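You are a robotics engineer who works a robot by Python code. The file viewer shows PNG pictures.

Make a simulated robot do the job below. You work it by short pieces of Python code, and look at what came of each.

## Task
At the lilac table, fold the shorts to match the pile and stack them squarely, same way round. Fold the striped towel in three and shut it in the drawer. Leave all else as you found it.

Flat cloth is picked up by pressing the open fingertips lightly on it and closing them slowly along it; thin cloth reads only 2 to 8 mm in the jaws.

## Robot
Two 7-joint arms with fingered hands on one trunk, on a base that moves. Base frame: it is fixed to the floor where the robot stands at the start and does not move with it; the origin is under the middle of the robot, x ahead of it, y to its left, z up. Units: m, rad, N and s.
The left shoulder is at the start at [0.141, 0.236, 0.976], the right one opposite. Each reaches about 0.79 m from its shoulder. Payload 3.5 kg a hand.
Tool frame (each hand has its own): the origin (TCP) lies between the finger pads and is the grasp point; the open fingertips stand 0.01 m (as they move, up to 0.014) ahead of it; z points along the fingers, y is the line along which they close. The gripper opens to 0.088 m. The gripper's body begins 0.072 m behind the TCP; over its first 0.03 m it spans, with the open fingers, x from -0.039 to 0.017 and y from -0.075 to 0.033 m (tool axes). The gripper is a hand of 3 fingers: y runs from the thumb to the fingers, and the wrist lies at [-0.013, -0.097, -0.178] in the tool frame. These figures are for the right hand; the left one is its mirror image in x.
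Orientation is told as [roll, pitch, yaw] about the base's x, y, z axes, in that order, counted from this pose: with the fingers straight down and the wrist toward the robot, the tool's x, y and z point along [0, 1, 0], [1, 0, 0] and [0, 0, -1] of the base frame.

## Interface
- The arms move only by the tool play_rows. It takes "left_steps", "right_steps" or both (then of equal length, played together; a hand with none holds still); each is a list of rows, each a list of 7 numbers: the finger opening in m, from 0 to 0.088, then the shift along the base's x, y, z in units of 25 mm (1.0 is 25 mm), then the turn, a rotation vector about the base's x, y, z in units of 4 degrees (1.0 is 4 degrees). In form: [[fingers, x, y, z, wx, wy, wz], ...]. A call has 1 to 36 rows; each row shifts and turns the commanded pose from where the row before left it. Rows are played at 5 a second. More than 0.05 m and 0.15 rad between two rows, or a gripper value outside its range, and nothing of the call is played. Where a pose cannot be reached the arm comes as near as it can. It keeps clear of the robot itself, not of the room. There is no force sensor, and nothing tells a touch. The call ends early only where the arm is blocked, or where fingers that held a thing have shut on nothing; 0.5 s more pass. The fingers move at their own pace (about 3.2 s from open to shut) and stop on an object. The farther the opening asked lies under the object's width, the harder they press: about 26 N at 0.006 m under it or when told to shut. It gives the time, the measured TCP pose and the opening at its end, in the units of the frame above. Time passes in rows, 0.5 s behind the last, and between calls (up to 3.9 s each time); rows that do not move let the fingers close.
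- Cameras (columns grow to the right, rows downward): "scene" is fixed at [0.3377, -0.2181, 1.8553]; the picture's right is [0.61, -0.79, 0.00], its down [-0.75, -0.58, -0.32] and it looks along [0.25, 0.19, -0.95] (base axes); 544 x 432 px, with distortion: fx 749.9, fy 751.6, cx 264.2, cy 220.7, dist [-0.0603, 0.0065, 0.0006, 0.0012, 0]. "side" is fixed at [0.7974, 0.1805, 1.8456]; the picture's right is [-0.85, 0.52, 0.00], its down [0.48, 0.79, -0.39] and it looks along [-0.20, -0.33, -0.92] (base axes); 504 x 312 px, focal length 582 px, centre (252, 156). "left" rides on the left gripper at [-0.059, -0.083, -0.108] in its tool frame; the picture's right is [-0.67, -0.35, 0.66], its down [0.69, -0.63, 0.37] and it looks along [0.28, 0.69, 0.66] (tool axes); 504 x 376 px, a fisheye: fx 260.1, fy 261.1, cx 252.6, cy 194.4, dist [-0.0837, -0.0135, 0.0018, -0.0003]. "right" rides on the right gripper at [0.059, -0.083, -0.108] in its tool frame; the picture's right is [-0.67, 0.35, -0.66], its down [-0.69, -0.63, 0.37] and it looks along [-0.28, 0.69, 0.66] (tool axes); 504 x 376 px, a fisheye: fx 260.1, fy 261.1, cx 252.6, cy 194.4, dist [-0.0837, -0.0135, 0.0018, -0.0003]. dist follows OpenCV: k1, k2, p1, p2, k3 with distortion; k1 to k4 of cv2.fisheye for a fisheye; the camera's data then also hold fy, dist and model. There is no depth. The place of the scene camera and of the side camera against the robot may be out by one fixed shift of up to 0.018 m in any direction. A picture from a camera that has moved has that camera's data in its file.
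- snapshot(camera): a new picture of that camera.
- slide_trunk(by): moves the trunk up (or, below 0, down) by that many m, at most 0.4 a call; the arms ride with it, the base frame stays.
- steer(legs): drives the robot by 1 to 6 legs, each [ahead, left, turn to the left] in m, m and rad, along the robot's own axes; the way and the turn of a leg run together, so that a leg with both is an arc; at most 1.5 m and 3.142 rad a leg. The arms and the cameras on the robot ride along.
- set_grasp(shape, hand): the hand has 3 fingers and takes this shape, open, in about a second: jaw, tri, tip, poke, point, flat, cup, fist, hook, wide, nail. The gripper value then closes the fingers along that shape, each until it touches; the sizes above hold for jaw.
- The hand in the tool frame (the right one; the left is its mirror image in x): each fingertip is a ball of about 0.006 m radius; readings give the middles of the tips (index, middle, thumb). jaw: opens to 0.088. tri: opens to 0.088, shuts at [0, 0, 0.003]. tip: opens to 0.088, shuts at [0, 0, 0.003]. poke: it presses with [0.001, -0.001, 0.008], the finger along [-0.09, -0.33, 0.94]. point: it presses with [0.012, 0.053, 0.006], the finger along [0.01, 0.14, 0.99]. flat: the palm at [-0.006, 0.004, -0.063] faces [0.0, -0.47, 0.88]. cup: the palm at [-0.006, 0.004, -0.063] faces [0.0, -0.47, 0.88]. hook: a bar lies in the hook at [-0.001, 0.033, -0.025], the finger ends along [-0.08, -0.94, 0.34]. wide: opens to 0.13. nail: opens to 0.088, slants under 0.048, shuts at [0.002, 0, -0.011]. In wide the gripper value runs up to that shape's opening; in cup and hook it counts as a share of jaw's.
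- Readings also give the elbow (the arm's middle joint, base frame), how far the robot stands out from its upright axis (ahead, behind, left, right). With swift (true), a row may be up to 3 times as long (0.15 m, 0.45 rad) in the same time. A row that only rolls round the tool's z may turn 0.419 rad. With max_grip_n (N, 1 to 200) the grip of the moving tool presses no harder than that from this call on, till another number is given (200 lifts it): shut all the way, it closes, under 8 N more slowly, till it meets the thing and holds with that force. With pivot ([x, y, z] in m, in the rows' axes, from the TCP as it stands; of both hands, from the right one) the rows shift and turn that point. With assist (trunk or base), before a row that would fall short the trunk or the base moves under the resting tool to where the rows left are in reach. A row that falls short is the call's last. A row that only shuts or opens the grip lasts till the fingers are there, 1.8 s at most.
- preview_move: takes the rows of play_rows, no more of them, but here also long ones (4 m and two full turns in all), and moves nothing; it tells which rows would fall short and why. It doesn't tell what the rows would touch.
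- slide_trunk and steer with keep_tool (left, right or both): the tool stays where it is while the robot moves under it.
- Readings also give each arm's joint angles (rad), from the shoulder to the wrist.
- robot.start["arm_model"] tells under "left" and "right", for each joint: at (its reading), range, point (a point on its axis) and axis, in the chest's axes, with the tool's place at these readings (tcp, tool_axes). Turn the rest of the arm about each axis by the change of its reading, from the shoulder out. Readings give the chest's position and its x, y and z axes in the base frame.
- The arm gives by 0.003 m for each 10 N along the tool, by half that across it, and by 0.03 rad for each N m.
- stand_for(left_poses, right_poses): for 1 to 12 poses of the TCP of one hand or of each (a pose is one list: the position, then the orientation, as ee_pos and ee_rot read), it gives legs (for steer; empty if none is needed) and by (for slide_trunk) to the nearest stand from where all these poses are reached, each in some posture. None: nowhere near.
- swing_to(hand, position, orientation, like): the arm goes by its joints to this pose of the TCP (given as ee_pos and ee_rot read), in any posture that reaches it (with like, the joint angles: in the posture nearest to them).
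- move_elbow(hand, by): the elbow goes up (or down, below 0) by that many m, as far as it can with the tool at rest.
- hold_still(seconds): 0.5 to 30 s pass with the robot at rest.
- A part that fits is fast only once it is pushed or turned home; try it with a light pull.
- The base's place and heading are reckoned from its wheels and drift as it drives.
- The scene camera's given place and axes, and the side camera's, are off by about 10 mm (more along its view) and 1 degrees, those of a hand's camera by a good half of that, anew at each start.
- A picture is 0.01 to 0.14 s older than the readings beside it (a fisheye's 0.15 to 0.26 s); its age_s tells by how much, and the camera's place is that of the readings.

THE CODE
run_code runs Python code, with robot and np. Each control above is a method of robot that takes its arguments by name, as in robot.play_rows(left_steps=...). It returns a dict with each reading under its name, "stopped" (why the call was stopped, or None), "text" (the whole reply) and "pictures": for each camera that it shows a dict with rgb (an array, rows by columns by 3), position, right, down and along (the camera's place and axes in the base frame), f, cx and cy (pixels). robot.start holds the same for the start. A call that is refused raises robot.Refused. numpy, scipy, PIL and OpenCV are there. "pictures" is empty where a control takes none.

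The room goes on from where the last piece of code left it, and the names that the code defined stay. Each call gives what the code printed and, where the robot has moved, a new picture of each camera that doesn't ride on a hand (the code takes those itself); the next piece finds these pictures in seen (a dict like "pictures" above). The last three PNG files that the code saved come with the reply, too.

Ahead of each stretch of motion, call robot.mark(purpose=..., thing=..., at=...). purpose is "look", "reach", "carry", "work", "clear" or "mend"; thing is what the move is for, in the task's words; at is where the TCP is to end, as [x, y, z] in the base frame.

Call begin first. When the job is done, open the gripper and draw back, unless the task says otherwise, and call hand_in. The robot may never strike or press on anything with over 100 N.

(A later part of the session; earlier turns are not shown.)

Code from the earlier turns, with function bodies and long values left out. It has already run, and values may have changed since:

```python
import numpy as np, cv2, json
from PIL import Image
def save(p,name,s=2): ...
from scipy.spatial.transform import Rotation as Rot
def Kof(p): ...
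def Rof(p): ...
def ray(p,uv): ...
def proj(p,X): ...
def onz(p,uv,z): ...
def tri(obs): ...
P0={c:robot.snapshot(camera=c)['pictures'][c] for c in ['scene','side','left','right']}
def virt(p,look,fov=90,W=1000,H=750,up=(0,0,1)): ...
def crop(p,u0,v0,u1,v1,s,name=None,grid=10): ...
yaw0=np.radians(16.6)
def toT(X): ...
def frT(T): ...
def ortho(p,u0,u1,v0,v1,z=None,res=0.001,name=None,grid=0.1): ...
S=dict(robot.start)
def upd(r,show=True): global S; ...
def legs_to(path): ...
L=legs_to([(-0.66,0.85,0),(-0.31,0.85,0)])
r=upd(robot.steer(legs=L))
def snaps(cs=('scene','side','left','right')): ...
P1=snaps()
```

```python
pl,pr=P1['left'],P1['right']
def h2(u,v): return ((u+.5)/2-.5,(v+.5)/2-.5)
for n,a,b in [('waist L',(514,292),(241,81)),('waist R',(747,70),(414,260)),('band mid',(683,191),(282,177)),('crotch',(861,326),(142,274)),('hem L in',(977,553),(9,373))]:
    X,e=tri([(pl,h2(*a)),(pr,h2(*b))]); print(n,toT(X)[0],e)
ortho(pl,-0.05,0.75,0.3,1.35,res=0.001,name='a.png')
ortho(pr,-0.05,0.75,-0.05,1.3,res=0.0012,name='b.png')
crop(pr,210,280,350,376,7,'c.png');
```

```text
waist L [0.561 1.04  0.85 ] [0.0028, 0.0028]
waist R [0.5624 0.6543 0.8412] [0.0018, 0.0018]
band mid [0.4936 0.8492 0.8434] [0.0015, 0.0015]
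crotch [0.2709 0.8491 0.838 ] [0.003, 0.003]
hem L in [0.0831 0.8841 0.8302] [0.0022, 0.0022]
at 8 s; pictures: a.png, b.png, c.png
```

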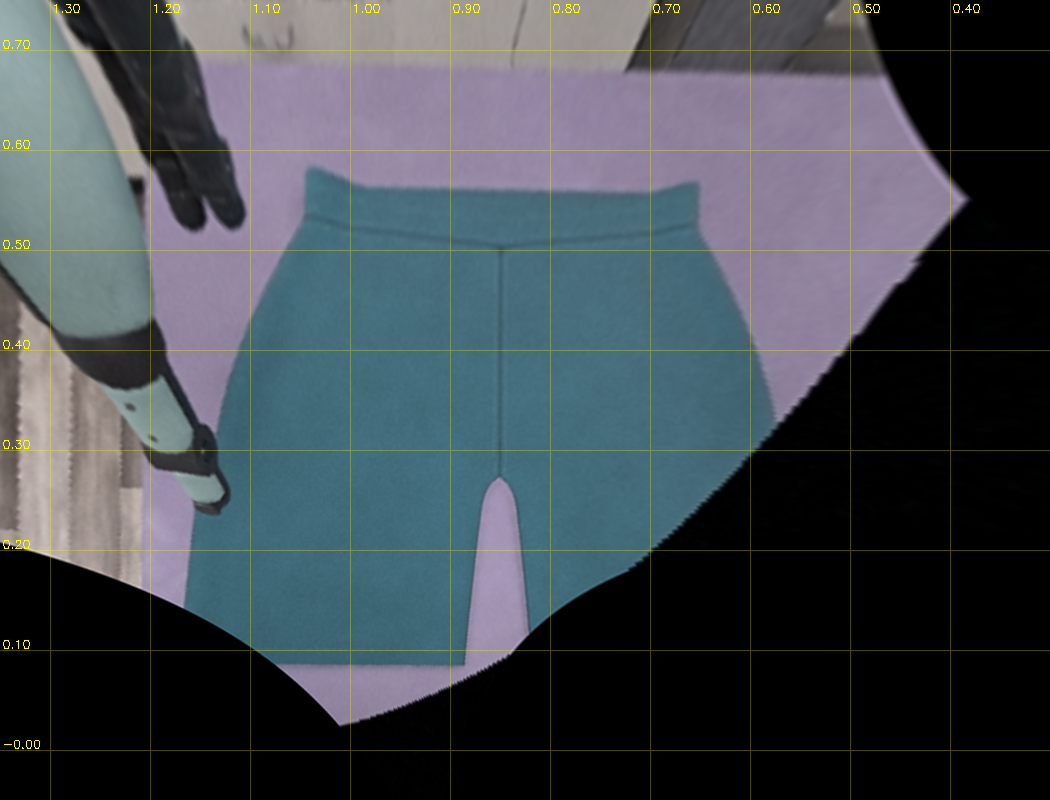

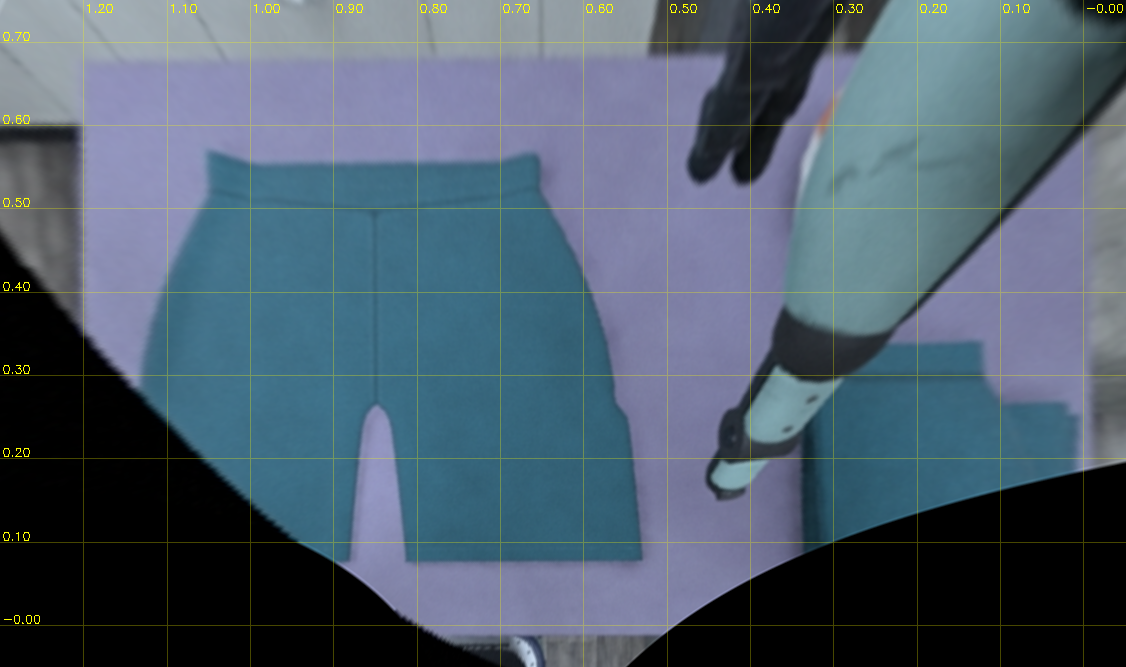

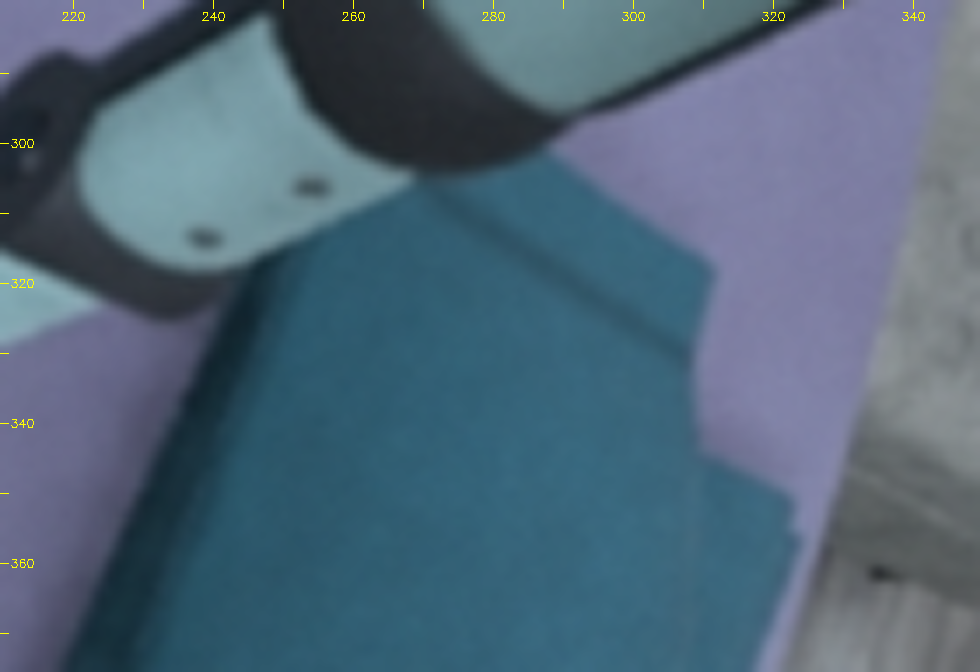

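```python
a=crop(P0['scene'],370,0,544,110,6,grid=0)
a=np.clip((a/255.)**0.55*255,0,255).astype(np.uint8); Image.fromarray(a).save('a.png')
b=virt(P0['right1'],frT([[0.18,0.2,0.86]])[0]-P0['right1']['position'],32); b=np.clip((b/255.-0.1)*1.7*255,0,255).astype(np.uint8)
Image.fromarray(b).save('b.png')
p=P1['scene']; im=crop(p,0,0,300,432,2,grid=0)
bx,by=-0.3181,0.8525
for z,col in((0.3,(255,0,0)),(0.6,(0,255,0)),(0.83,(255,255,0))):
    for hw in(0.15,0.2):
        Q=frT([[bx+hw,by+hw,z],[bx+hw,by-hw,z],[bx-hw,by-hw,z],[bx-hw,by+hw,z]])
        cv2.polylines(im,[(proj(p,Q)*2+.5).astype(np.int32)],True,col,1)
Image.fromarray(im).save('c.png')
```

```text
at 8 s; pictures: a.png, b.png, c.png
```

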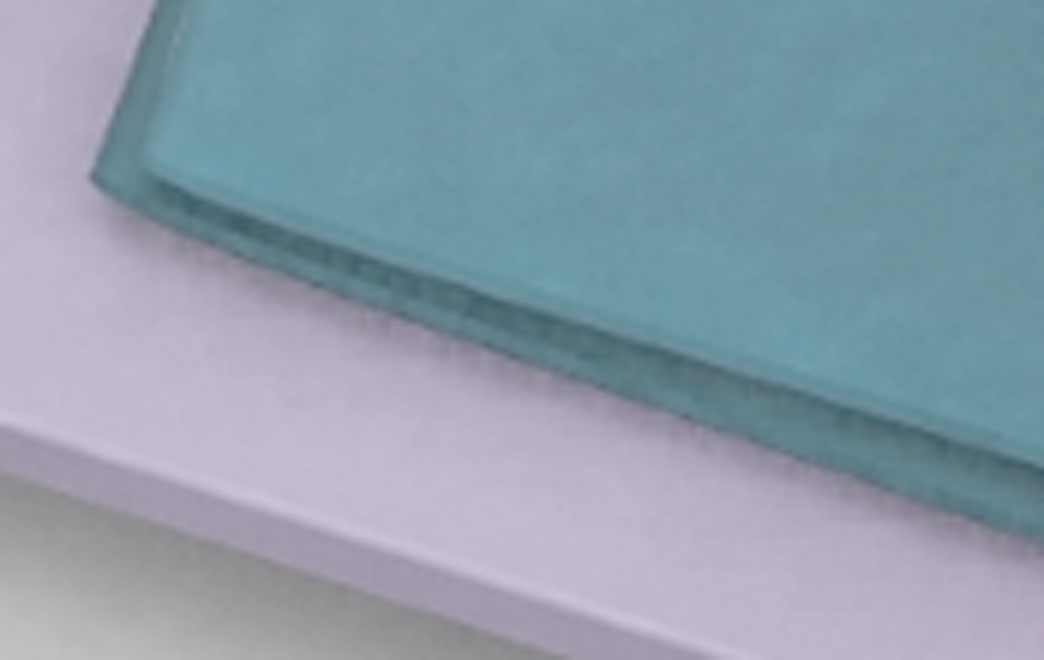

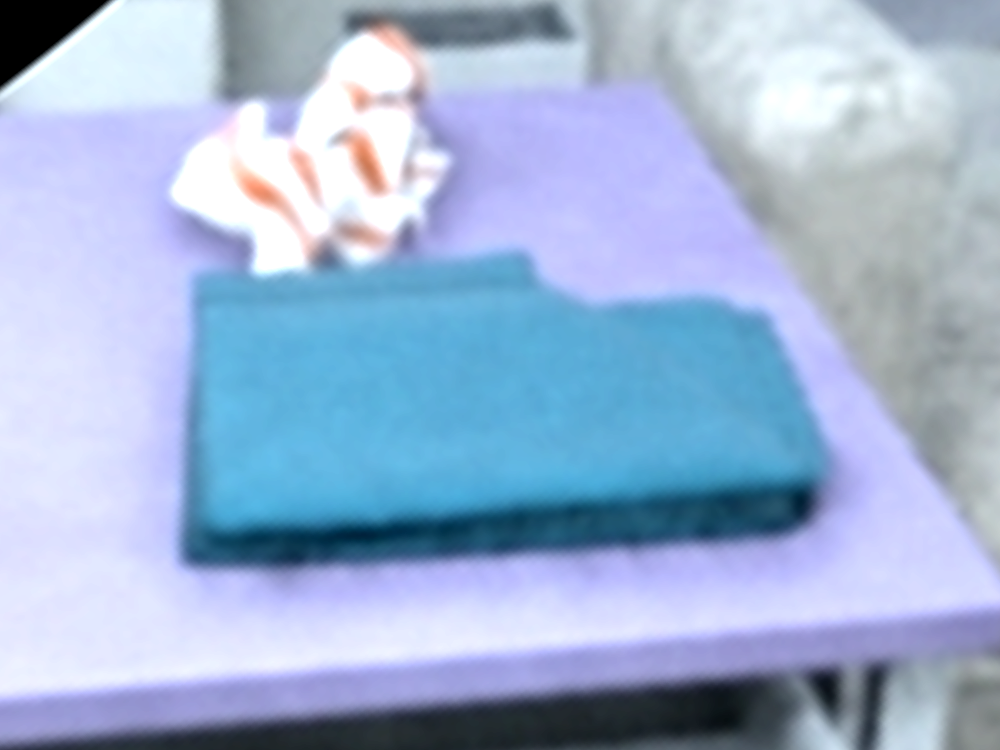

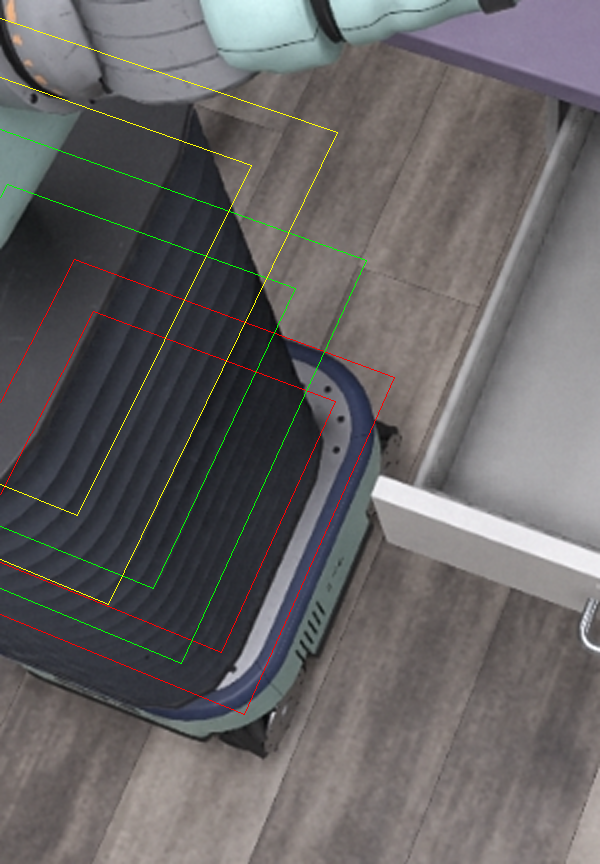

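```python
from scipy.spatial.transform import Slerp
from scipy.interpolate import PchipInterpolator, CubicSpline
R0=np.array([[0,1,0],[1,0,0],[0,0,-1.]]).T
def ori(yaw=0,fwd=0,roll=0):
    # yaw rel. table; fwd: fingers tilt toward the finger side; roll: fingers tilt to the hand's left
    return Rot.from_euler('z',yaw0+np.radians(yaw))*Rot.from_euler('y',-np.radians(fwd))*Rot.from_euler('x',np.radians(roll))*Rot.from_matrix(R0)
def cur(h): return np.array(S[h+'_ee_pos'],float),Rot.from_euler('xyz',S[h+'_ee_rot'])*Rot.from_matrix(R0)
def rpy(R): return (R*Rot.from_matrix(R0).inv()).as_euler('xyz')
def W(t): return frT([t])[0]
def rows_of(p0,R_0,poses):
    out=[]
    for p,R,g in poses:
        out.append([float(g)]+((p-p0)/0.025).tolist()+(np.degrees((R*R_0.inv()).as_rotvec())/4).tolist()); p0,R_0=p,R
    return out
def chest_now(): return np.array(S['chest position']),Rot.from_matrix(np.array(S['chest axes']).T)
def chest_at(u,v,hd,tr):
    s=tr/0.22; x=0.084+(-0.0066-0.084)*s; z=0.982+0.242*s; pit=np.radians(21.5+(3.9-21.5)*s)
    Rz=Rot.from_euler('z',yaw0+np.radians(hd)); return W([u,v,0])+Rz.apply([x,0,z]),Rz*Rot.from_euler('y',pit)
def prev(stand,left=None,right=None):
    c0,C0=chest_now(); kw={}
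    c1,C1=(c0,C0) if stand is None else chest_at(*stand); M=C0*C1.inv()
    for h,ps in(('left',left),('right',right)):
        if ps: kw[h+'_steps']=rows_of(*cur(h),[(c0+M.apply(W(t)-c1),M*R,0.05) for t,R in ps])
    return robot.preview_move(**kw)
r=prev(None,left=[((0.2,1.3,1.15),ori(20))]*2,right=[((0.13,1.0,1.0),ori(60)),((0.11,1.145,0.85),ori(60))]); print(r)
```

```text
{'stopped': None, 'text': "right hand would fall short: row 2 (row 2: the arm would meet the robot's body; short by 0.03 m and 0.0 rad; the last pose is in reach with the trunk moved by -0.1 m; with assist the robot looks for a place from which the rows are in reach)\nleft fingertips at the last pose, as now bent (base frame): [[0.878, 1.002, 1.15], [0.87, 1.014, 1.149], [0.795, 0.947, 1.151]]\nright fingertips at the last pose, as now bent (base frame): [[0.8, 0.851, 0.85], [0.814, 0.849, 0.849], [0.782, 0.754, 0.851]]", 'right hand would fall short': "row 2 (row 2: the arm would meet the robot's body; short by 0.03 m and 0.0 rad; the last pose is in reach with the trunk moved by -0.1 m; with assist the robot looks for a place from which the rows are in reach)", 'left fingertips at the last pose, as now bent (base frame)': [[0.878, 1.002, 1.15], [0.87, 1.014, 1.149], [0.795, 0.947, 1.151]], 'right fingertips at the last pose, as now bent (base frame)': [[0.8, 0.851, 0.85], [0.814, 0.849, 0.849], [0.782, 0.754, 0.851]], 'pictures': {}}
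at 8 s; pictures: scene, side
```

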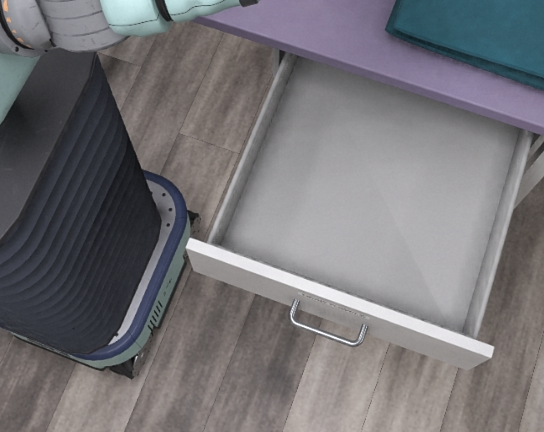

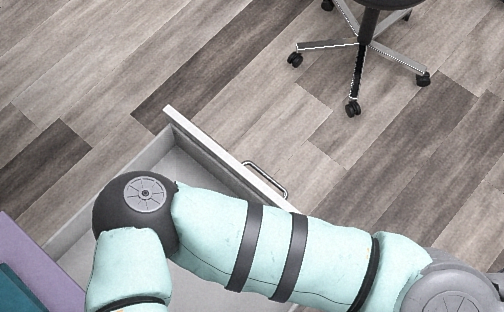

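```python
def short(r):
    return {k.split()[0]:v[:150] for k,v in r.items() if 'short' in k} or 'OK'
park=((0.1,1.35,1.2),ori(30))
for st in [(-0.32,0.85,0,0.1),(-0.27,0.88,0,0.1),(-0.27,0.88,-12,0.1),(-0.27,0.88,-20,0.1)]:
    for y in (45,90):
        print(st,y,short(prev(st,left=[park]*2,right=[((0.13,1.0,1.0),ori(y)),((0.11,1.145,0.85),ori(y))])))
print('waist by left')
for st in [(-0.27,0.88,-12,0.1),(-0.27,0.86,-20,0.1),(-0.27,0.85,-30,0.1),(-0.27,0.85,-30,0.05)]:
    for y,ro in ((0,0),(-45,20)):
        print(st,y,short(prev(st,left=[((0.4,1.1,1.05),ori(y)),((0.535,1.03,0.85),ori(y,0,ro)),((0.535,0.85,1.0),ori(-25,20)),((0.535,0.67,0.86),ori(-30,30))],right=[((0.18,0.87,1.05),ori(45))]*2+[((0.14,0.8,1.08),ori(45)),((0.11,0.555,0.86),ori(30,30))])))
```

```text
(-0.32, 0.85, 0, 0.1) 45 OK
(-0.32, 0.85, 0, 0.1) 90 {'right': 'row 1, 2 (row 1: joint 7 at its end (1 is at the shoulder); short by 0.113 m and 0.419 rad; no clear posture reaches the last pose from here; it does '}
(-0.27, 0.88, 0, 0.1) 45 OK
(-0.27, 0.88, 0, 0.1) 90 {'right': 'row 1, 2 (row 1: joint 7 at its end (1 is at the shoulder); short by 0.075 m and 0.297 rad; another posture of the arm reaches the last pose; with ass'}
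(-0.27, 0.88, -12, 0.1) 45 {'right': "row 2 (row 2: the arm would meet the robot's body; short by 0.073 m and 0.0 rad; no clear posture reaches the last pose from here; it does with the ba"}
(-0.27, 0.88, -12, 0.1) 90 {'right': 'row 1, 2 (row 1: joint 7 at its end (1 is at the shoulder); short by 0.111 m and 0.419 rad; no clear posture reaches the last pose from here; it does '}
(-0.27, 0.88, -20, 0.1) 45 {'right': "row 2 (row 2: the arm would meet the robot's body; short by 0.145 m and 0.0 rad; no clear posture reaches the last pose from here; it does with the ba"}
(-0.27, 0.88, -20, 0.1) 90 {'right': 'row 1, 2 (row 1: joint 7 at its end (1 is at the shoulder); short by 0.142 m and 0.506 rad; no clear posture reaches the last pose from here; it does '}
waist by left
(-0.27, 0.88, -12, 0.1) 0 {'left': 'row 4 (row 4: the arm is stretched; short by 0.061 m and 0.052 rad; the last pose is in reach with the trunk moved by -0.1 m; with assist the robot lo'}
(-0.27, 0.88, -12, 0.1) -45 {'left': 'row 4 (row 4: the arm is stretched; short by 0.061 m and 0.052 rad; the last pose is in reach with the trunk moved by -0.1 m; with assist the robot lo'}
(-0.27, 0.86, -20, 0.1) 0 OK
(-0.27, 0.86, -20, 0.1) -45 OK
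(-0.27, 0.85, -30, 0.1) 0 OK
(-0.27, 0.85, -30, 0.1) -45 OK
(-0.27, 0.85, -30, 0.05) 0 {'right': 'row 3 (row 3: joint 7 at its end (1 is at the shoulder); short by 0.052 m and 0.0 rad; another posture of the arm reaches the last pose; with assist t'}
(-0.27, 0.85, -30, 0.05) -45 {'right': 'row 3 (row 3: joint 7 at its end (1 is at the shoulder); short by 0.06 m and 0.017 rad; another posture of the arm reaches the last pose; with assist '}
at 8 s; pictures: scene, side
```

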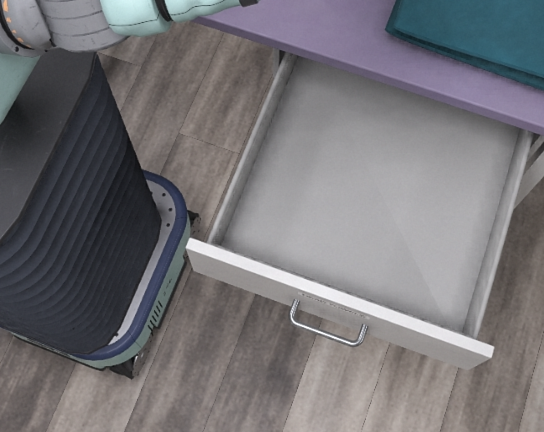

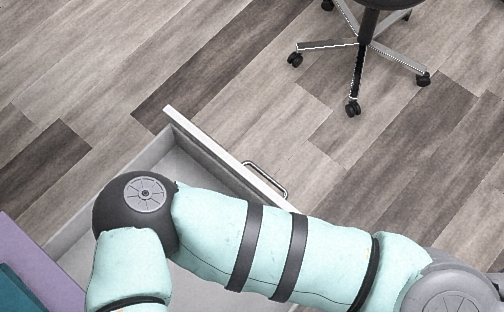

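```python
def lin(a,b,n):
    s=Slerp([0,1],Rot.concatenate([a[1],b[1]])); return [(np.array(a[0])+(np.array(b[0])-np.array(a[0]))*t,s(t)) for t in np.linspace(0,1,n+1)[1:]]
def sh(r):
    return {k.split()[0]:v[:95] for k,v in r.items() if 'short' in k} or 'OK'
for st in [(-0.26,0.90,0,0.1),(-0.26,0.90,0,0.05),(-0.26,0.90,-5,0.1),(-0.26,0.90,-5,0.15)]:
    for y in (20,45):
        print('M',st,y,sh(prev(st,left=[((0.4,1.15,1.05),ori(0)),((0.535,1.03,0.85),ori(-20,0,10)),((0.535,1.03,0.85),ori(-20,0,10)),((0.535,1.03,0.85),ori(-20,0,10))],right=[((0.2,0.8,1.0),ori(y)),((0.15,0.9,0.95),ori(y)),((0.13,1.05,0.9),ori(y)),((0.11,1.145,0.85),ori(y))])))
for st in [(-0.27,0.90,15,0.1),(-0.27,0.90,25,0.1),(-0.27,0.90,25,0.05)]:
    print('N',st,sh(prev(st,left=[((0.15,1.15,1.0),ori(0)),((0.11,1.145,0.85),ori(0)),((0.11,1.05,1.05),ori(-20)),((0.15,0.87,1.08),ori(-40))],right=[((0.45,0.9,1.0),ori(20)),((0.535,1.03,0.85),ori(30)),((0.535,0.9,1.0),ori(20,15)),((0.535,0.67,0.86),ori(0,20))])))
```

```text
M (-0.26, 0.9, 0, 0.1) 20 {'left': 'row 2, 3, 4 (row 2: the arm is stretched; short by 0.023 m and 0.035 rad; the last pose is in r', 'right': 'row 4 (row 4: the arm would meet the other arm; short by 0.085 m and 0.0 rad; another posture o'}
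M (-0.26, 0.9, 0, 0.1) 45 {'left': 'row 2, 3, 4 (row 2: the arm is stretched; short by 0.023 m and 0.035 rad; the last pose is in r', 'right': 'row 4 (row 4: the arm would meet the other arm; short by 0.049 m and 0.0 rad; another posture o'}
M (-0.26, 0.9, 0, 0.05) 20 {'right': 'row 4 (row 4: the arm would meet the other arm; short by 0.099 m and 0.0 rad; the last pose is '}
M (-0.26, 0.9, 0, 0.05) 45 {'right': 'row 4 (row 4: the arm would meet the other arm; short by 0.029 m and 0.0 rad; another posture o'}
M (-0.26, 0.9, -5, 0.1) 20 {'right': 'row 4 (row 4: the arm would meet the other arm; short by 0.064 m and 0.0 rad; no clear posture '}
M (-0.26, 0.9, -5, 0.1) 45 {'right': 'row 4 (row 4: the arm would meet the other arm; short by 0.024 m and 0.0 rad; another posture o'}
M (-0.26, 0.9, -5, 0.15) 20 {'left': 'row 2, 3, 4 (row 2: the arm is stretched; short by 0.034 m and 0.052 rad; the last pose is in r', 'right': 'row 4 (row 4: the arm would meet the other arm; short by 0.094 m and 0.0 rad; no clear posture '}
M (-0.26, 0.9, -5, 0.15) 45 {'left': 'row 2, 3, 4 (row 2: the arm is stretched; short by 0.034 m and 0.052 rad; the last pose is in r', 'right': 'row 4 (row 4: the arm would meet the other arm; short by 0.059 m and 0.0 rad; another posture o'}
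N (-0.27, 0.9, 15, 0.1) {'right': 'row 2, 3 (row 2: joint 7 at its end (1 is at the shoulder); short by 0.086 m and 0.07 rad; anot'}
N (-0.27, 0.9, 25, 0.1) {'right': 'row 2 (row 2: joint 7 at its end (1 is at the shoulder); short by 0.027 m and 0.017 rad; anothe'}
N (-0.27, 0.9, 25, 0.05) OK
at 8 s; pictures: scene, side
```

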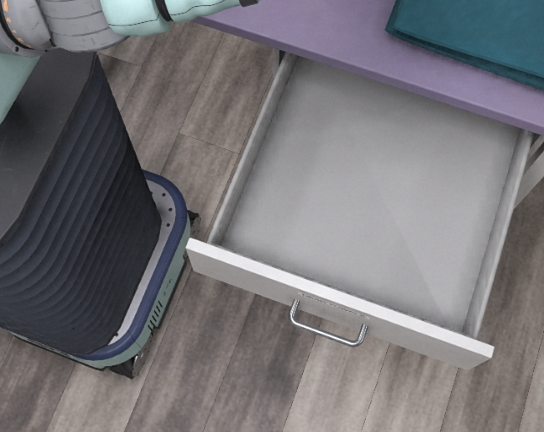

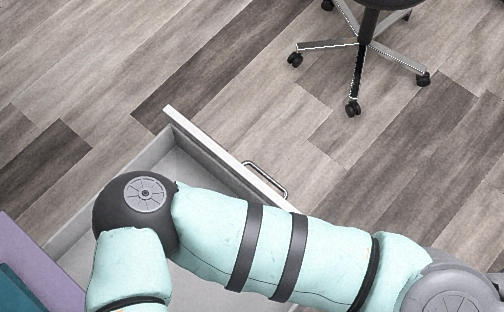

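```python
CMD={}
G={'left':0.088,'right':0.088}
def start_of(h):
    p,R=cur(h)
    if h in CMD and np.linalg.norm(CMD[h][0]-p)<0.015 and (CMD[h][1]*R.inv()).magnitude()<0.08: return CMD[h]
    return p,R
def plan(left=None,right=None,vmax=0.035,wmax=0.12,n=None,ease=True):
    # waypoints: (table xyz, R or None, grip or None); both hands have the same number
    hs={h:w for h,w in(('left',left),('right',right)) if w}; D={}
    for h,w in hs.items():
        p,R=start_of(h); Ps=[p]; Rs=[R]; gs=[G[h]]
        for t,Rr,g in w:
            Ps.append(Ps[-1] if t is None else W(t)); Rs.append(Rs[-1] if Rr is None else Rr); gs.append(gs[-1] if g is None else g)
        D[h]=(np.array(Ps),Rs,np.array(gs))
    m=len(next(iter(D.values()))[0])
    seg=np.array([max(max(np.linalg.norm(P[i+1]-P[i])/vmax,(Rs[i+1]*Rs[i].inv()).magnitude()/wmax,0.3) for P,Rs,g in D.values()) for i in range(m-1)])
    T=np.r_[0,np.cumsum(seg)]; N=n or int(np.ceil(T[-1]))+(2 if ease else 0)
    while True:
        w=np.ones(N)
        if ease and N>=4: w[0]=w[-1]=0.35; w[1]=w[-2]=0.75
        ts=np.minimum(np.cumsum(w)/w.sum()*T[-1],T[-1]); out={}; ok=True
        for h,(P,Rs,gs) in D.items():
            ps=PchipInterpolator(T,P)(ts); rs=Slerp(T,Rot.concatenate(Rs))(ts); g=np.interp(ts,T,gs)
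            poses=[(ps[i],rs[i],g[i]) for i in range(N)]; rw=rows_of(P[0],Rs[0],poses); a=np.array(rw)
            if np.linalg.norm(a[:,1:4],axis=1).max()*0.025>0.049 or np.radians(np.linalg.norm(a[:,4:],axis=1).max()*4)>0.147: ok=False
            out[h]=(rw,poses)
        if ok: return out
        N+=1
def check(pl):
    if len(next(iter(pl.values()))[0])>36: return 'too long to preview'
    r=robot.preview_move(**{h+'_steps':v[0] for h,v in pl.items()})
    return {k:v for k,v in r.items() if 'short' in k}
def play(pl,show=True,**kw):
    N=len(next(iter(pl.values()))[0])
    for i in range(0,N,36):
        r=robot.play_rows(**{h+'_steps':v[0][i:i+36] for h,v in pl.items()},**kw)
        j=min(i+36,N)-1
        for h,v in pl.items(): CMD[h]=v[1][j][:2]; G[h]=v[1][j][2]
        if r.get('stopped'): CMD.clear(); break
    upd(r,show)
    if show:
        for h in pl:
            if h in CMD: print(h,'err mm',((cur(h)[0]-CMD[h][0])*1000).round(1),'deg',round(np.degrees((cur(h)[1]*CMD[h][1].inv()).magnitude()),2),'tips',r[h+'_fingertips'])
    return r
def go(left=None,right=None,vmax=0.035,wmax=0.12,n=None,ease=True,force=False,**kw):
    pl=plan(left,right,vmax,wmax,n,ease); c=check(pl)
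    if c and not isinstance(c,str) and not force:
        print('NOT PLAYED',c); return None
    return play(pl,**kw)
def mark(p,t,at): robot.mark(purpose=p,thing=t,at=W(at).tolist())
mark('reach','shorts',(0.118,1.146,0.90))
r=upd(robot.slide_trunk(by=-0.12)); CMD.clear()
r=go(left=[((0.2,1.22,1.0),ori(0),None),((0.17,1.40,1.02),ori(-10),None)],right=[((0.15,0.87,1.0),ori(10),0.07),((0.118,1.135,0.91),ori(25),0.05)])
P2=snaps(); save(P2['left'],'left.png'); save(P2['right'],'right.png')
```

```text
stopped: None | t 10.1
left T [0.2191 1.0235 0.9444] rot [ 0.   0.  16.5] w 0.0878 elb [-0.002  1.296  1.101] q [1.391, 1.152, -1.009, 2.087, 1.506, -1.723, 1.78]
right T [0.1396 0.5878 1.0478] rot [ 0.  -0.3 16.5] w 0.0878 elb [-0.121  0.342  1.179] q [1.405, 1.656, -0.764, 2.306, -2.229, 1.656, -2.555]
base T [-0.3182  0.8525] hd 0.1 chest [-0.281   0.8525  1.1002] ax [ 0.939  0.278 -0.2  ] trunk [-0.179, 0.275] out [0.6, 0.26, 0.51, 0.58]
NOT PLAYED {'right hand would fall short': "row 18, 19 (row 18: the arm would meet the robot's body; short by 0.008 m and 0.0 rad; no clear posture reaches the last pose from here; it does with the base 0.071 m ahead and 0.071 to the left; it does with the tool turned by [0.262, -0.017, 0.0] rad about the base axes; with assist the robot looks for a place from which the rows are in reach)"}
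at 10 s; pictures: scene, side, left.png, right.png
```

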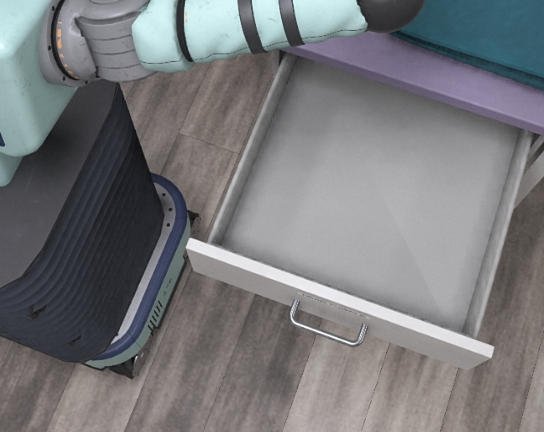

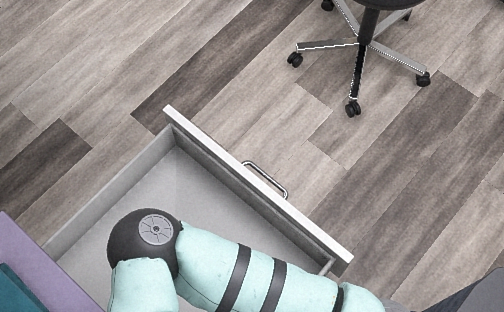

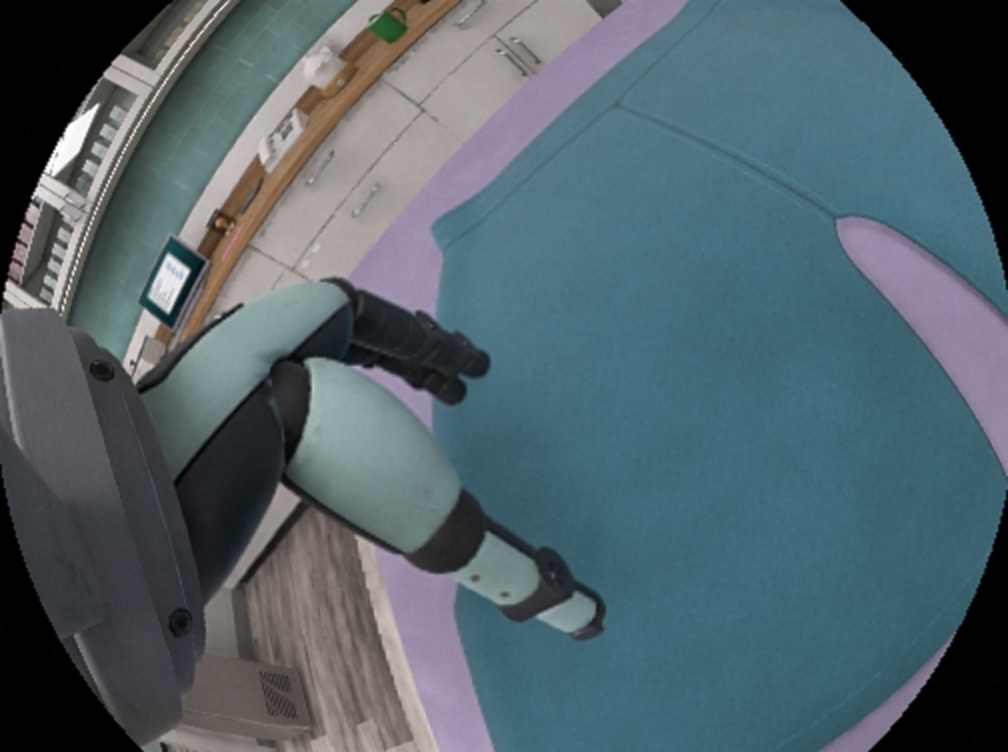

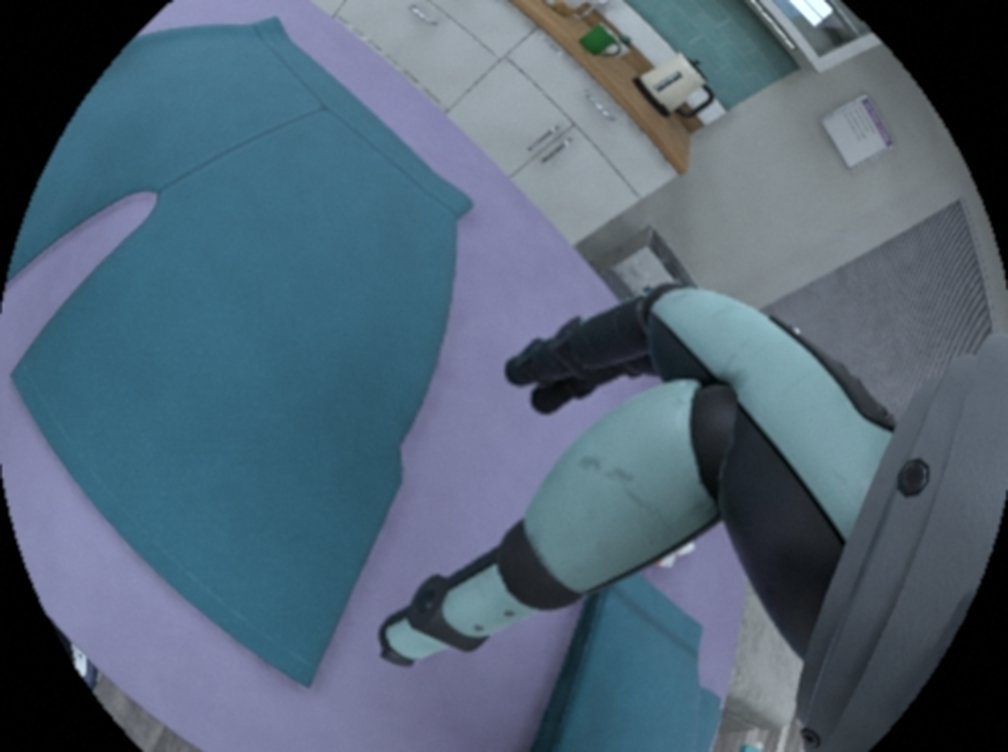

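```python
for y,ro in ((35,0),(45,0),(55,0),(35,10),(45,10)):
    pl=plan(left=[((0.2,1.22,1.0),ori(0),None),((0.17,1.40,1.02),ori(-10),None),(None,None,None)],right=[((0.17,0.87,0.98),ori(y*0.6),0.07),((0.118,1.14,0.90),ori(y,0,ro),0.05),((0.113,1.148,0.845),None,None)])
    print(y,ro,{k:v[:110] for k,v in check(pl).items()})
def tipsW(h):
    p,R=cur(h); return p+R.apply(np.array(S[h+'_fingertips']))
def draw(im,p,X,u0,v0,s,rad=0.006,col=(255,0,0)):
    X=np.array(X,float).reshape(-1,3)
    for x,uv in zip(X,proj(p,X)):
        r=rad/np.linalg.norm(x-p['position'])*p['f']*s
        cv2.circle(im,(int(round((uv[0]-u0+.5)*s)),int(round((uv[1]-v0+.5)*s))),int(max(r,2)),col,1,cv2.LINE_AA)
    return im
for h,box in(('left',(190,150,330,330)),('right',(170,150,310,345))):
    im=crop(P2[h],*box,5); im=np.clip((im/255.)**0.6*255,0,255).astype(np.uint8); draw(im,P2[h],tipsW(h),box[0],box[1],5); Image.fromarray(im).save(h+'.png'); print(proj(P2[h],tipsW(h)))
```

```text
35 0 {'right hand would fall short': "row 18 (row 18: the arm would meet the robot's body; short by 0.022 m and 0.035 rad; no clear posture reaches "}
45 0 {'right hand would fall short': "row 20 (row 20: the arm would meet the robot's body; short by 0.009 m and 0.0 rad; no clear posture reaches th"}
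55 0 {}
35 10 {}
45 10 {}
[[239.3917 184.9218]
 [225.6304 197.822 ]
 [294.0244 317.5746]]
[[265.8393 186.1821]
 [278.0531 198.4813]
 [207.9693 318.7438]]
at 10 s; pictures: scene, side, left.png, right.png
```

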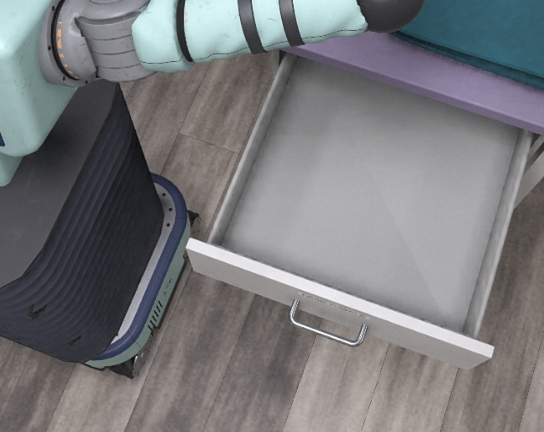

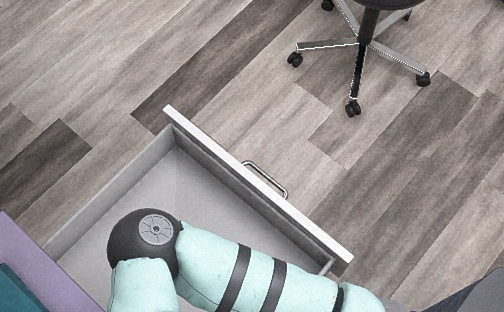

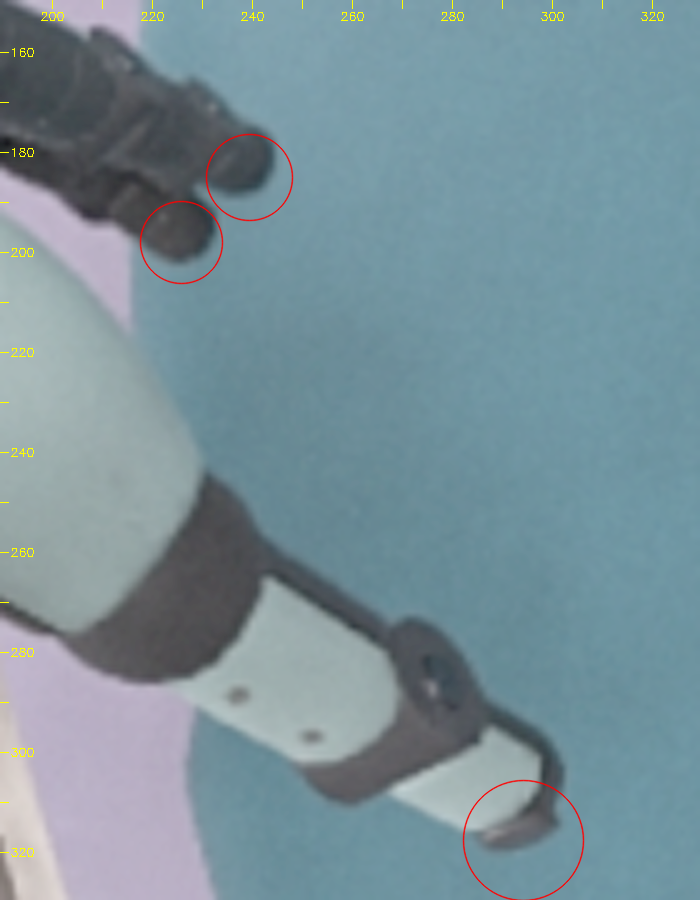

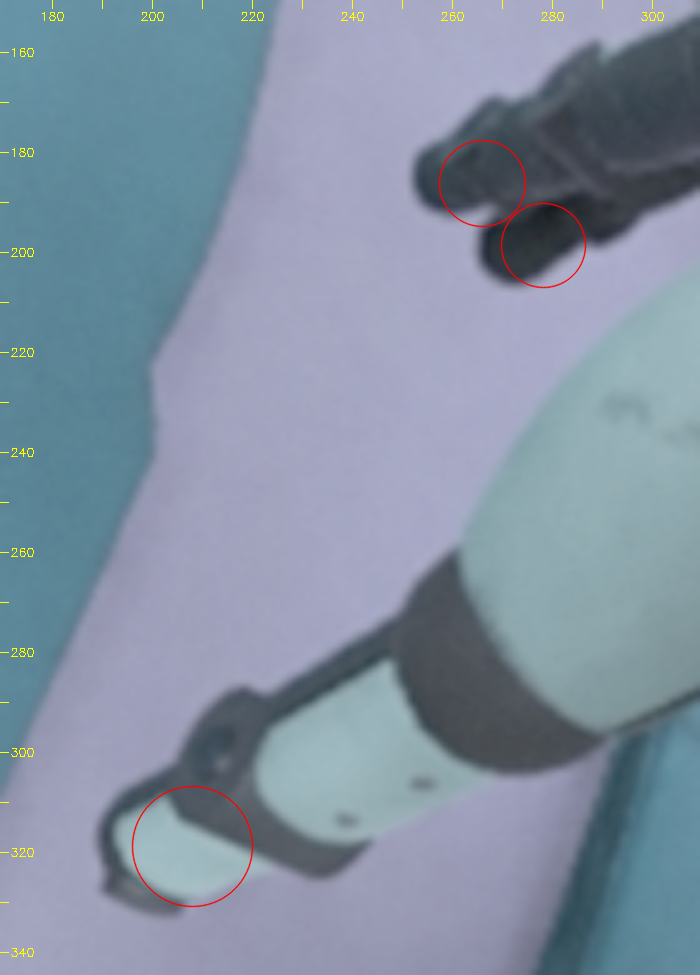

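```python
VIEWS=[]
def keep(P,tag):
    for h in('left','right'):
        if h in P: P[h]['hand']=h; P[h]['pose']=cur(h); P[h]['tips']=np.array(S[h+'_fingertips']); P[h]['tag']=tag; VIEWS.append(P[h])
keep(P2,'2')
r=go(left=[((0.2,1.22,1.0),ori(0),None),((0.17,1.40,1.02),ori(-10),None)],right=[((0.17,0.87,0.98),ori(33),0.07),((0.110,1.14,0.895),ori(55),0.05)])
P3=snaps(); keep(P3,'3'); save(P3['left'],'left.png'); save(P3['right'],'right.png')
```

```text
stopped: None | t 15.0
left T [0.1704 1.4001 1.0191] rot [0.1 0.2 6.6] w 0.0878 elb [-0.208  1.372  1.209] q [0.997, 2.002, -0.906, 1.539, 2.443, -1.037, -0.077]
right T [0.1103 1.1412 0.8944] rot [ 0.1  0.3 71.2] w 0.0495 elb [0.042 0.768 1.113] q [1.897, -0.038, -1.407, 1.19, -2.269, 1.11, -2.611]
base T [-0.3182  0.8525] hd 0.1 chest [-0.2804  0.8558  1.0999] ax [ 0.939  0.278 -0.201] trunk [-0.179, 0.275] out [0.55, 0.26, 0.63, 0.31]
left err mm [ 0.3  0.2 -0.9] deg 0.21 tips [[-0.0055, 0.0492, 0.0024], [0.0088, 0.0503, 0.0022], [0.0007, -0.0499, 0.001]]
right err mm [-0.   1.3 -0.6] deg 0.49 tips [[0.005, 0.0312, 0.0032], [-0.0093, 0.0307, 0.0029], [-0.0001, -0.0325, 0.0016]]
at 15 s; pictures: scene, side, left.png, right.png
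```

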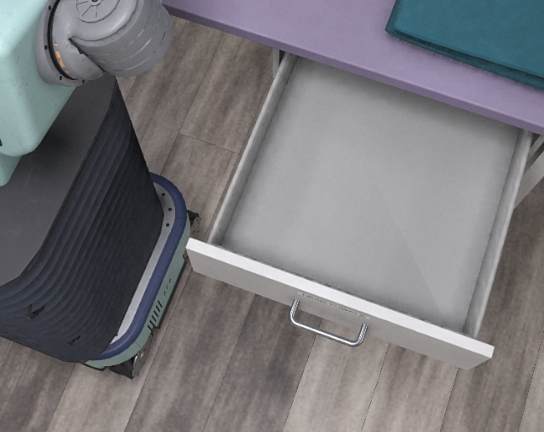

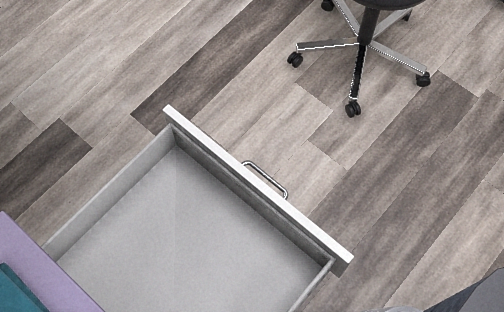

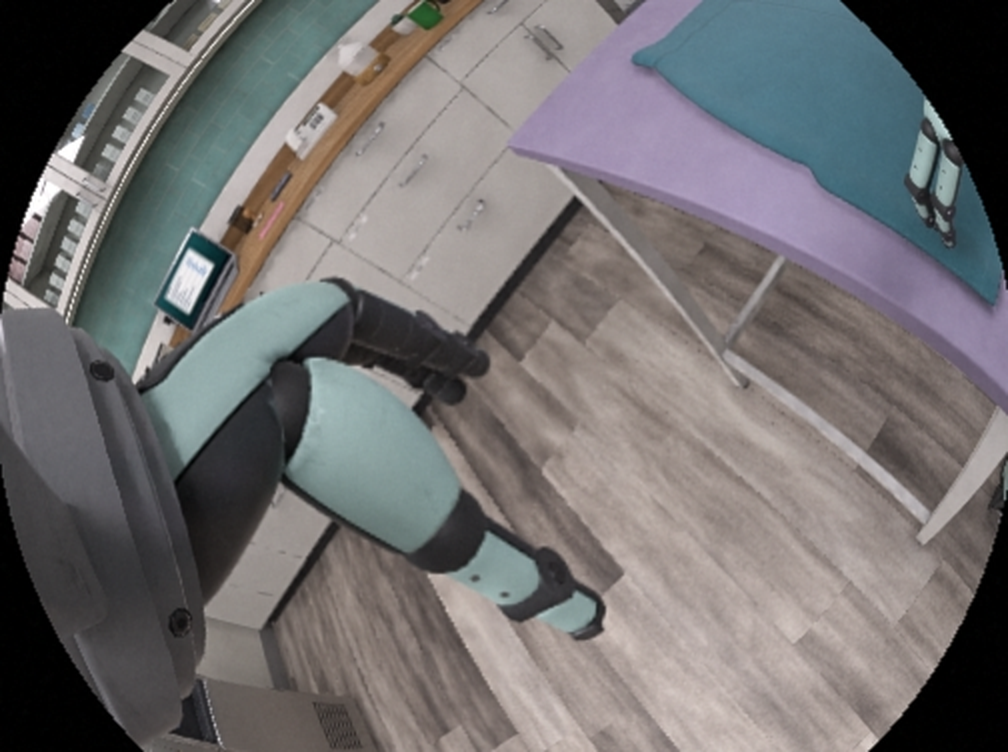

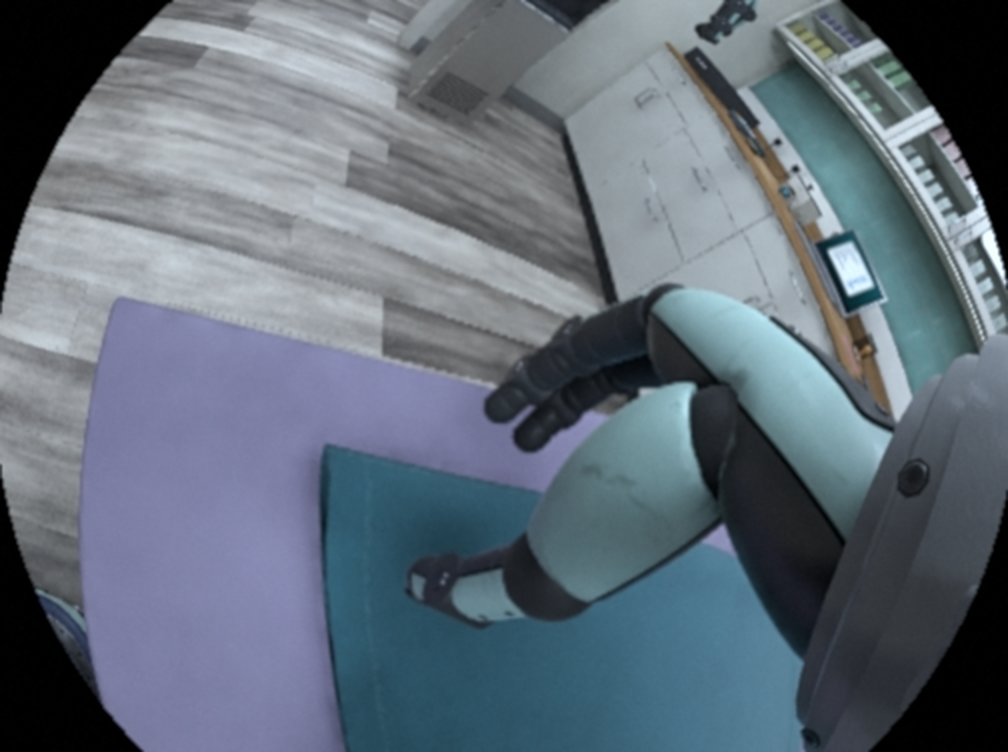

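```python
from scipy.optimize import least_squares
import itertools
keepP=lambda P,c,h,tag:(P[c].update(hand=h,tag=tag),P[c])[1]
for h in('left','right'):
    P1[h].update(hand=h,tag='1'); P0[h].update(hand=h,tag='0'); P0[h+'1'].update(hand=h,tag='01')
CAL={'left':np.zeros(6),'right':np.zeros(6)}
def fix(p,c=None):
    if 'hand' not in p: return p
    c=CAL[p['hand']] if c is None else c[p['hand']]
    R=Rof(p); R2=R@Rot.from_rotvec(c[3:]).as_matrix(); q=dict(p); q['position']=np.array(p['position'])+R@c[:3]
    q['right'],q['down'],q['along']=R2.T; q.pop('hand'); return q
def handmask(h):
    m=np.zeros((376,504),np.uint8); cv2.circle(m,(252,194),243,255,-1)
    poly=np.array([(0,150),(40,150),(75,185),(130,140),(180,135),(255,175),(262,230),(310,295),(305,325),(140,255),(110,376),(0,376)])
    if h=='right': poly=np.c_[504-poly[:,0],poly[:,1]+4]
    cv2.fillPoly(m,[poly.astype(np.int32)],0); return m
sift=cv2.SIFT_create(contrastThreshold=0.02)
def feats(p):
    if 'kp' not in p:
        g=cv2.cvtColor(np.asarray(p['rgb']).astype(np.uint8),cv2.COLOR_RGB2GRAY)
        k,d=cv2.SIFT_create(contrastThreshold=0.02,enable_precise_upscale=True).detectAndCompute(g,handmask(p['hand'])); p['kp']=np.array([x.pt for x in k]); p['des']=d
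    return p['kp'],p['des']
def epi(a,b,ua,ub):
    da,db=ray(a,ua),ray(b,ub); t=np.array(b['position'])-a['position']; t/=np.linalg.norm(t)
    na=np.cross(t,da); nb=np.cross(t,db)
    return (na*db).sum(1)/np.sqrt((na**2).sum(1)+(nb**2).sum(1)+1e-9)*260
def matches(group):
    M=[]
    for a,b in itertools.combinations(group,2):
        if np.linalg.norm(np.array(a['position'])-b['position'])<0.03: continue
        ka,da=feats(a); kb,db=feats(b)
        ms=[m for m,n in cv2.BFMatcher().knnMatch(da,db,k=2) if m.distance<0.72*n.distance]
        if not ms: continue
        ua=ka[[m.queryIdx for m in ms]]; ub=kb[[m.trainIdx for m in ms]]; e=epi(fix(a),fix(b),ua,ub); ok=np.abs(e)<6
        if ok.sum()>3: M.append((a,b,ua[ok],ub[ok]))
    return M
MM=matches([P0['left'],P0['right'],P0['left1'],P0['right1']])+matches([P[h] for P in(P1,P2,P3) for h in('left','right')])
print([(a['hand'][0]+a['tag'],b['hand'][0]+b['tag'],len(u)) for a,b,u,v in MM])
PT={'waistL':[(P1['left'],(514,292)),(P1['right'],(241,81)),(P2['right'],(277,17))],
'waistR':[(P1['left'],(747,70)),(P1['right'],(414,260)),(P2['right'],(473,205))],
'band':[(P1['left'],(683,191)),(P1['right'],(282,177)),(P2['left'],(619,105)),(P2['right'],(323,107))],
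'hemRin':[(P1['right'],(37,431)),(P2['right'],(11,376))],'hemRout':[(P1['right'],(266,662)),(P2['right'],(310,688))],
'hemLout':[(P3['left'],(993,307)),(P3['right'],(326,444))],'tabFL':[(P1['right'],(246,28)),(P3['left'],(509,146))]}
def tw(p): return p['pose'][0]+p['pose'][1].apply(p['tips'])
TIPS=[(P2['left'],tw(P2['left']),np.array([(237.5,181.5),(225.5,195),(292,308)])),(P2['right'],tw(P2['right']),np.array([(259.5,185.5),(272.5,199.5),(199.5,322)])),
      (P3['left'],tw(P3['right'])[:2],np.array([h2(947,238),h2(929,219)]))]
def resid(x):
    c={'left':x[:6],'right':x[6:12]}; r=[x[:3]/0.004,x[3:6]/0.007,x[6:9]/0.004,x[9:12]/0.007]
    for a,b,ua,ub in MM: r.append(epi(fix(a,c),fix(b,c),ua,ub)/0.6)
    for n,ob in PT.items():
        ob=[(fix(p,c),h2(*uv)) for p,uv in ob]; X,_=tri(ob)
        for p,uv in ob: r.append((proj(p,X)[0]-uv)/0.6)
    for p,X,uv in TIPS: r.append(((proj(fix(p,c),X)-uv)/1.5).ravel())
    return np.concatenate(r)
s=least_squares(resid,np.zeros(12),loss='soft_l1',x_scale=0.01); CAL={'left':s.x[:6],'right':s.x[6:]}; print(CAL,np.median(np.abs(resid(np.zeros(12)))),np.median(np.abs(s.fun)))
for n,ob in PT.items():
    X,e=tri([(fix(p),h2(*uv)) for p,uv in ob]); print(n,toT(X)[0],e)
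for p,X,uv in TIPS: print((proj(fix(p),X)-uv).round(1).tolist())
```

```text
[('l0', 'r0', 22), ('l0', 'l01', 178), ('l0', 'r01', 15), ('r0', 'l01', 15), ('r0', 'r01', 162), ('l01', 'r01', 29), ('l1', 'r1', 5), ('l1', 'l2', 110), ('l1', 'l3', 94), ('l1', 'r3', 66), ('r1', 'r2', 63), ('l2', 'l3', 54), ('l2', 'r3', 48), ('l3', 'r3', 49)]
{'left': array([ 0.0002,  0.0035, -0.0055,  0.0049,  0.0016, -0.0119]), 'right': array([ 0.0041, -0.0007, -0.001 , -0.0068,  0.0033,  0.0093])} 0.6702406136751534 0.41861510623589554
waistL [0.5725 1.0408 0.8472] [0.0017, 0.0027, 0.0029]
waistR [0.5674 0.647  0.8428] [0.0022, 0.0024, 0.0006]
band [0.4974 0.8456 0.8441] [0.0002, 0.0019, 0.0007, 0.0019]
hemRin [0.0785 0.8099 0.8454] [0.002, 0.002]
hemRout [0.0774 0.5316 0.857 ] [0.003, 0.003]
hemLout [0.0828 1.1636 0.8452] [0.0003, 0.0003]
tabFL [0.7031 1.2005 0.8296] [0.0021, 0.0021]
[[1.7, -0.1], [0.2, -1.1], [-1.3, 0.7]]
[[-0.5, -0.0], [-1.0, -1.9], [1.2, -4.6]]
[[2.0, -0.2], [5.6, 0.0]]
at 15 s; pictures: none, as the robot has not moved
```

```python
mark('reach','shorts',(0.108,1.137,0.85))
r=go(right=[((0.108,1.137,0.865),None,None),((0.108,1.137,0.852),None,None)],vmax=0.012)
def look(tag=None,cs=('left','right'),files=True):
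    P=snaps(cs); keep(P,tag or str(len(VIEWS)))
    if files:
        for h in cs: save(P[h],h+'.png')
    return P
P4=look()
Image.fromarray(virt(fix(P4['left']),cur('right')[0]-P4['left']['position'],28)).save('c.png')
```

```text
stopped: None | t 16.4
left T [0.1706 1.4    1.0188] rot [0.  0.2 6.6] w 0.0878 elb [-0.208  1.372  1.209] q [0.997, 2.002, -0.906, 1.539, 2.445, -1.037, -0.077]
right T [0.1083 1.138  0.8519] rot [ 0.1  0.3 71.7] w 0.0495 elb [0.039 0.773 1.11 ] q [1.911, -0.058, -1.569, 1.182, -2.196, 0.942, -2.484]
base T [-0.3182  0.8525] hd 0.1 chest [-0.2803  0.8558  1.0999] ax [ 0.939  0.278 -0.201] trunk [-0.179, 0.275] out [0.55, 0.26, 0.63, 0.31]
right err mm [ 0.   1.  -0.1] deg 0.32 tips [[0.005, 0.0312, 0.0032], [-0.0093, 0.0307, 0.0029], [-0.0001, -0.0325, 0.0016]]
at 16 s; pictures: scene, side, left.png, right.png, c.png
```

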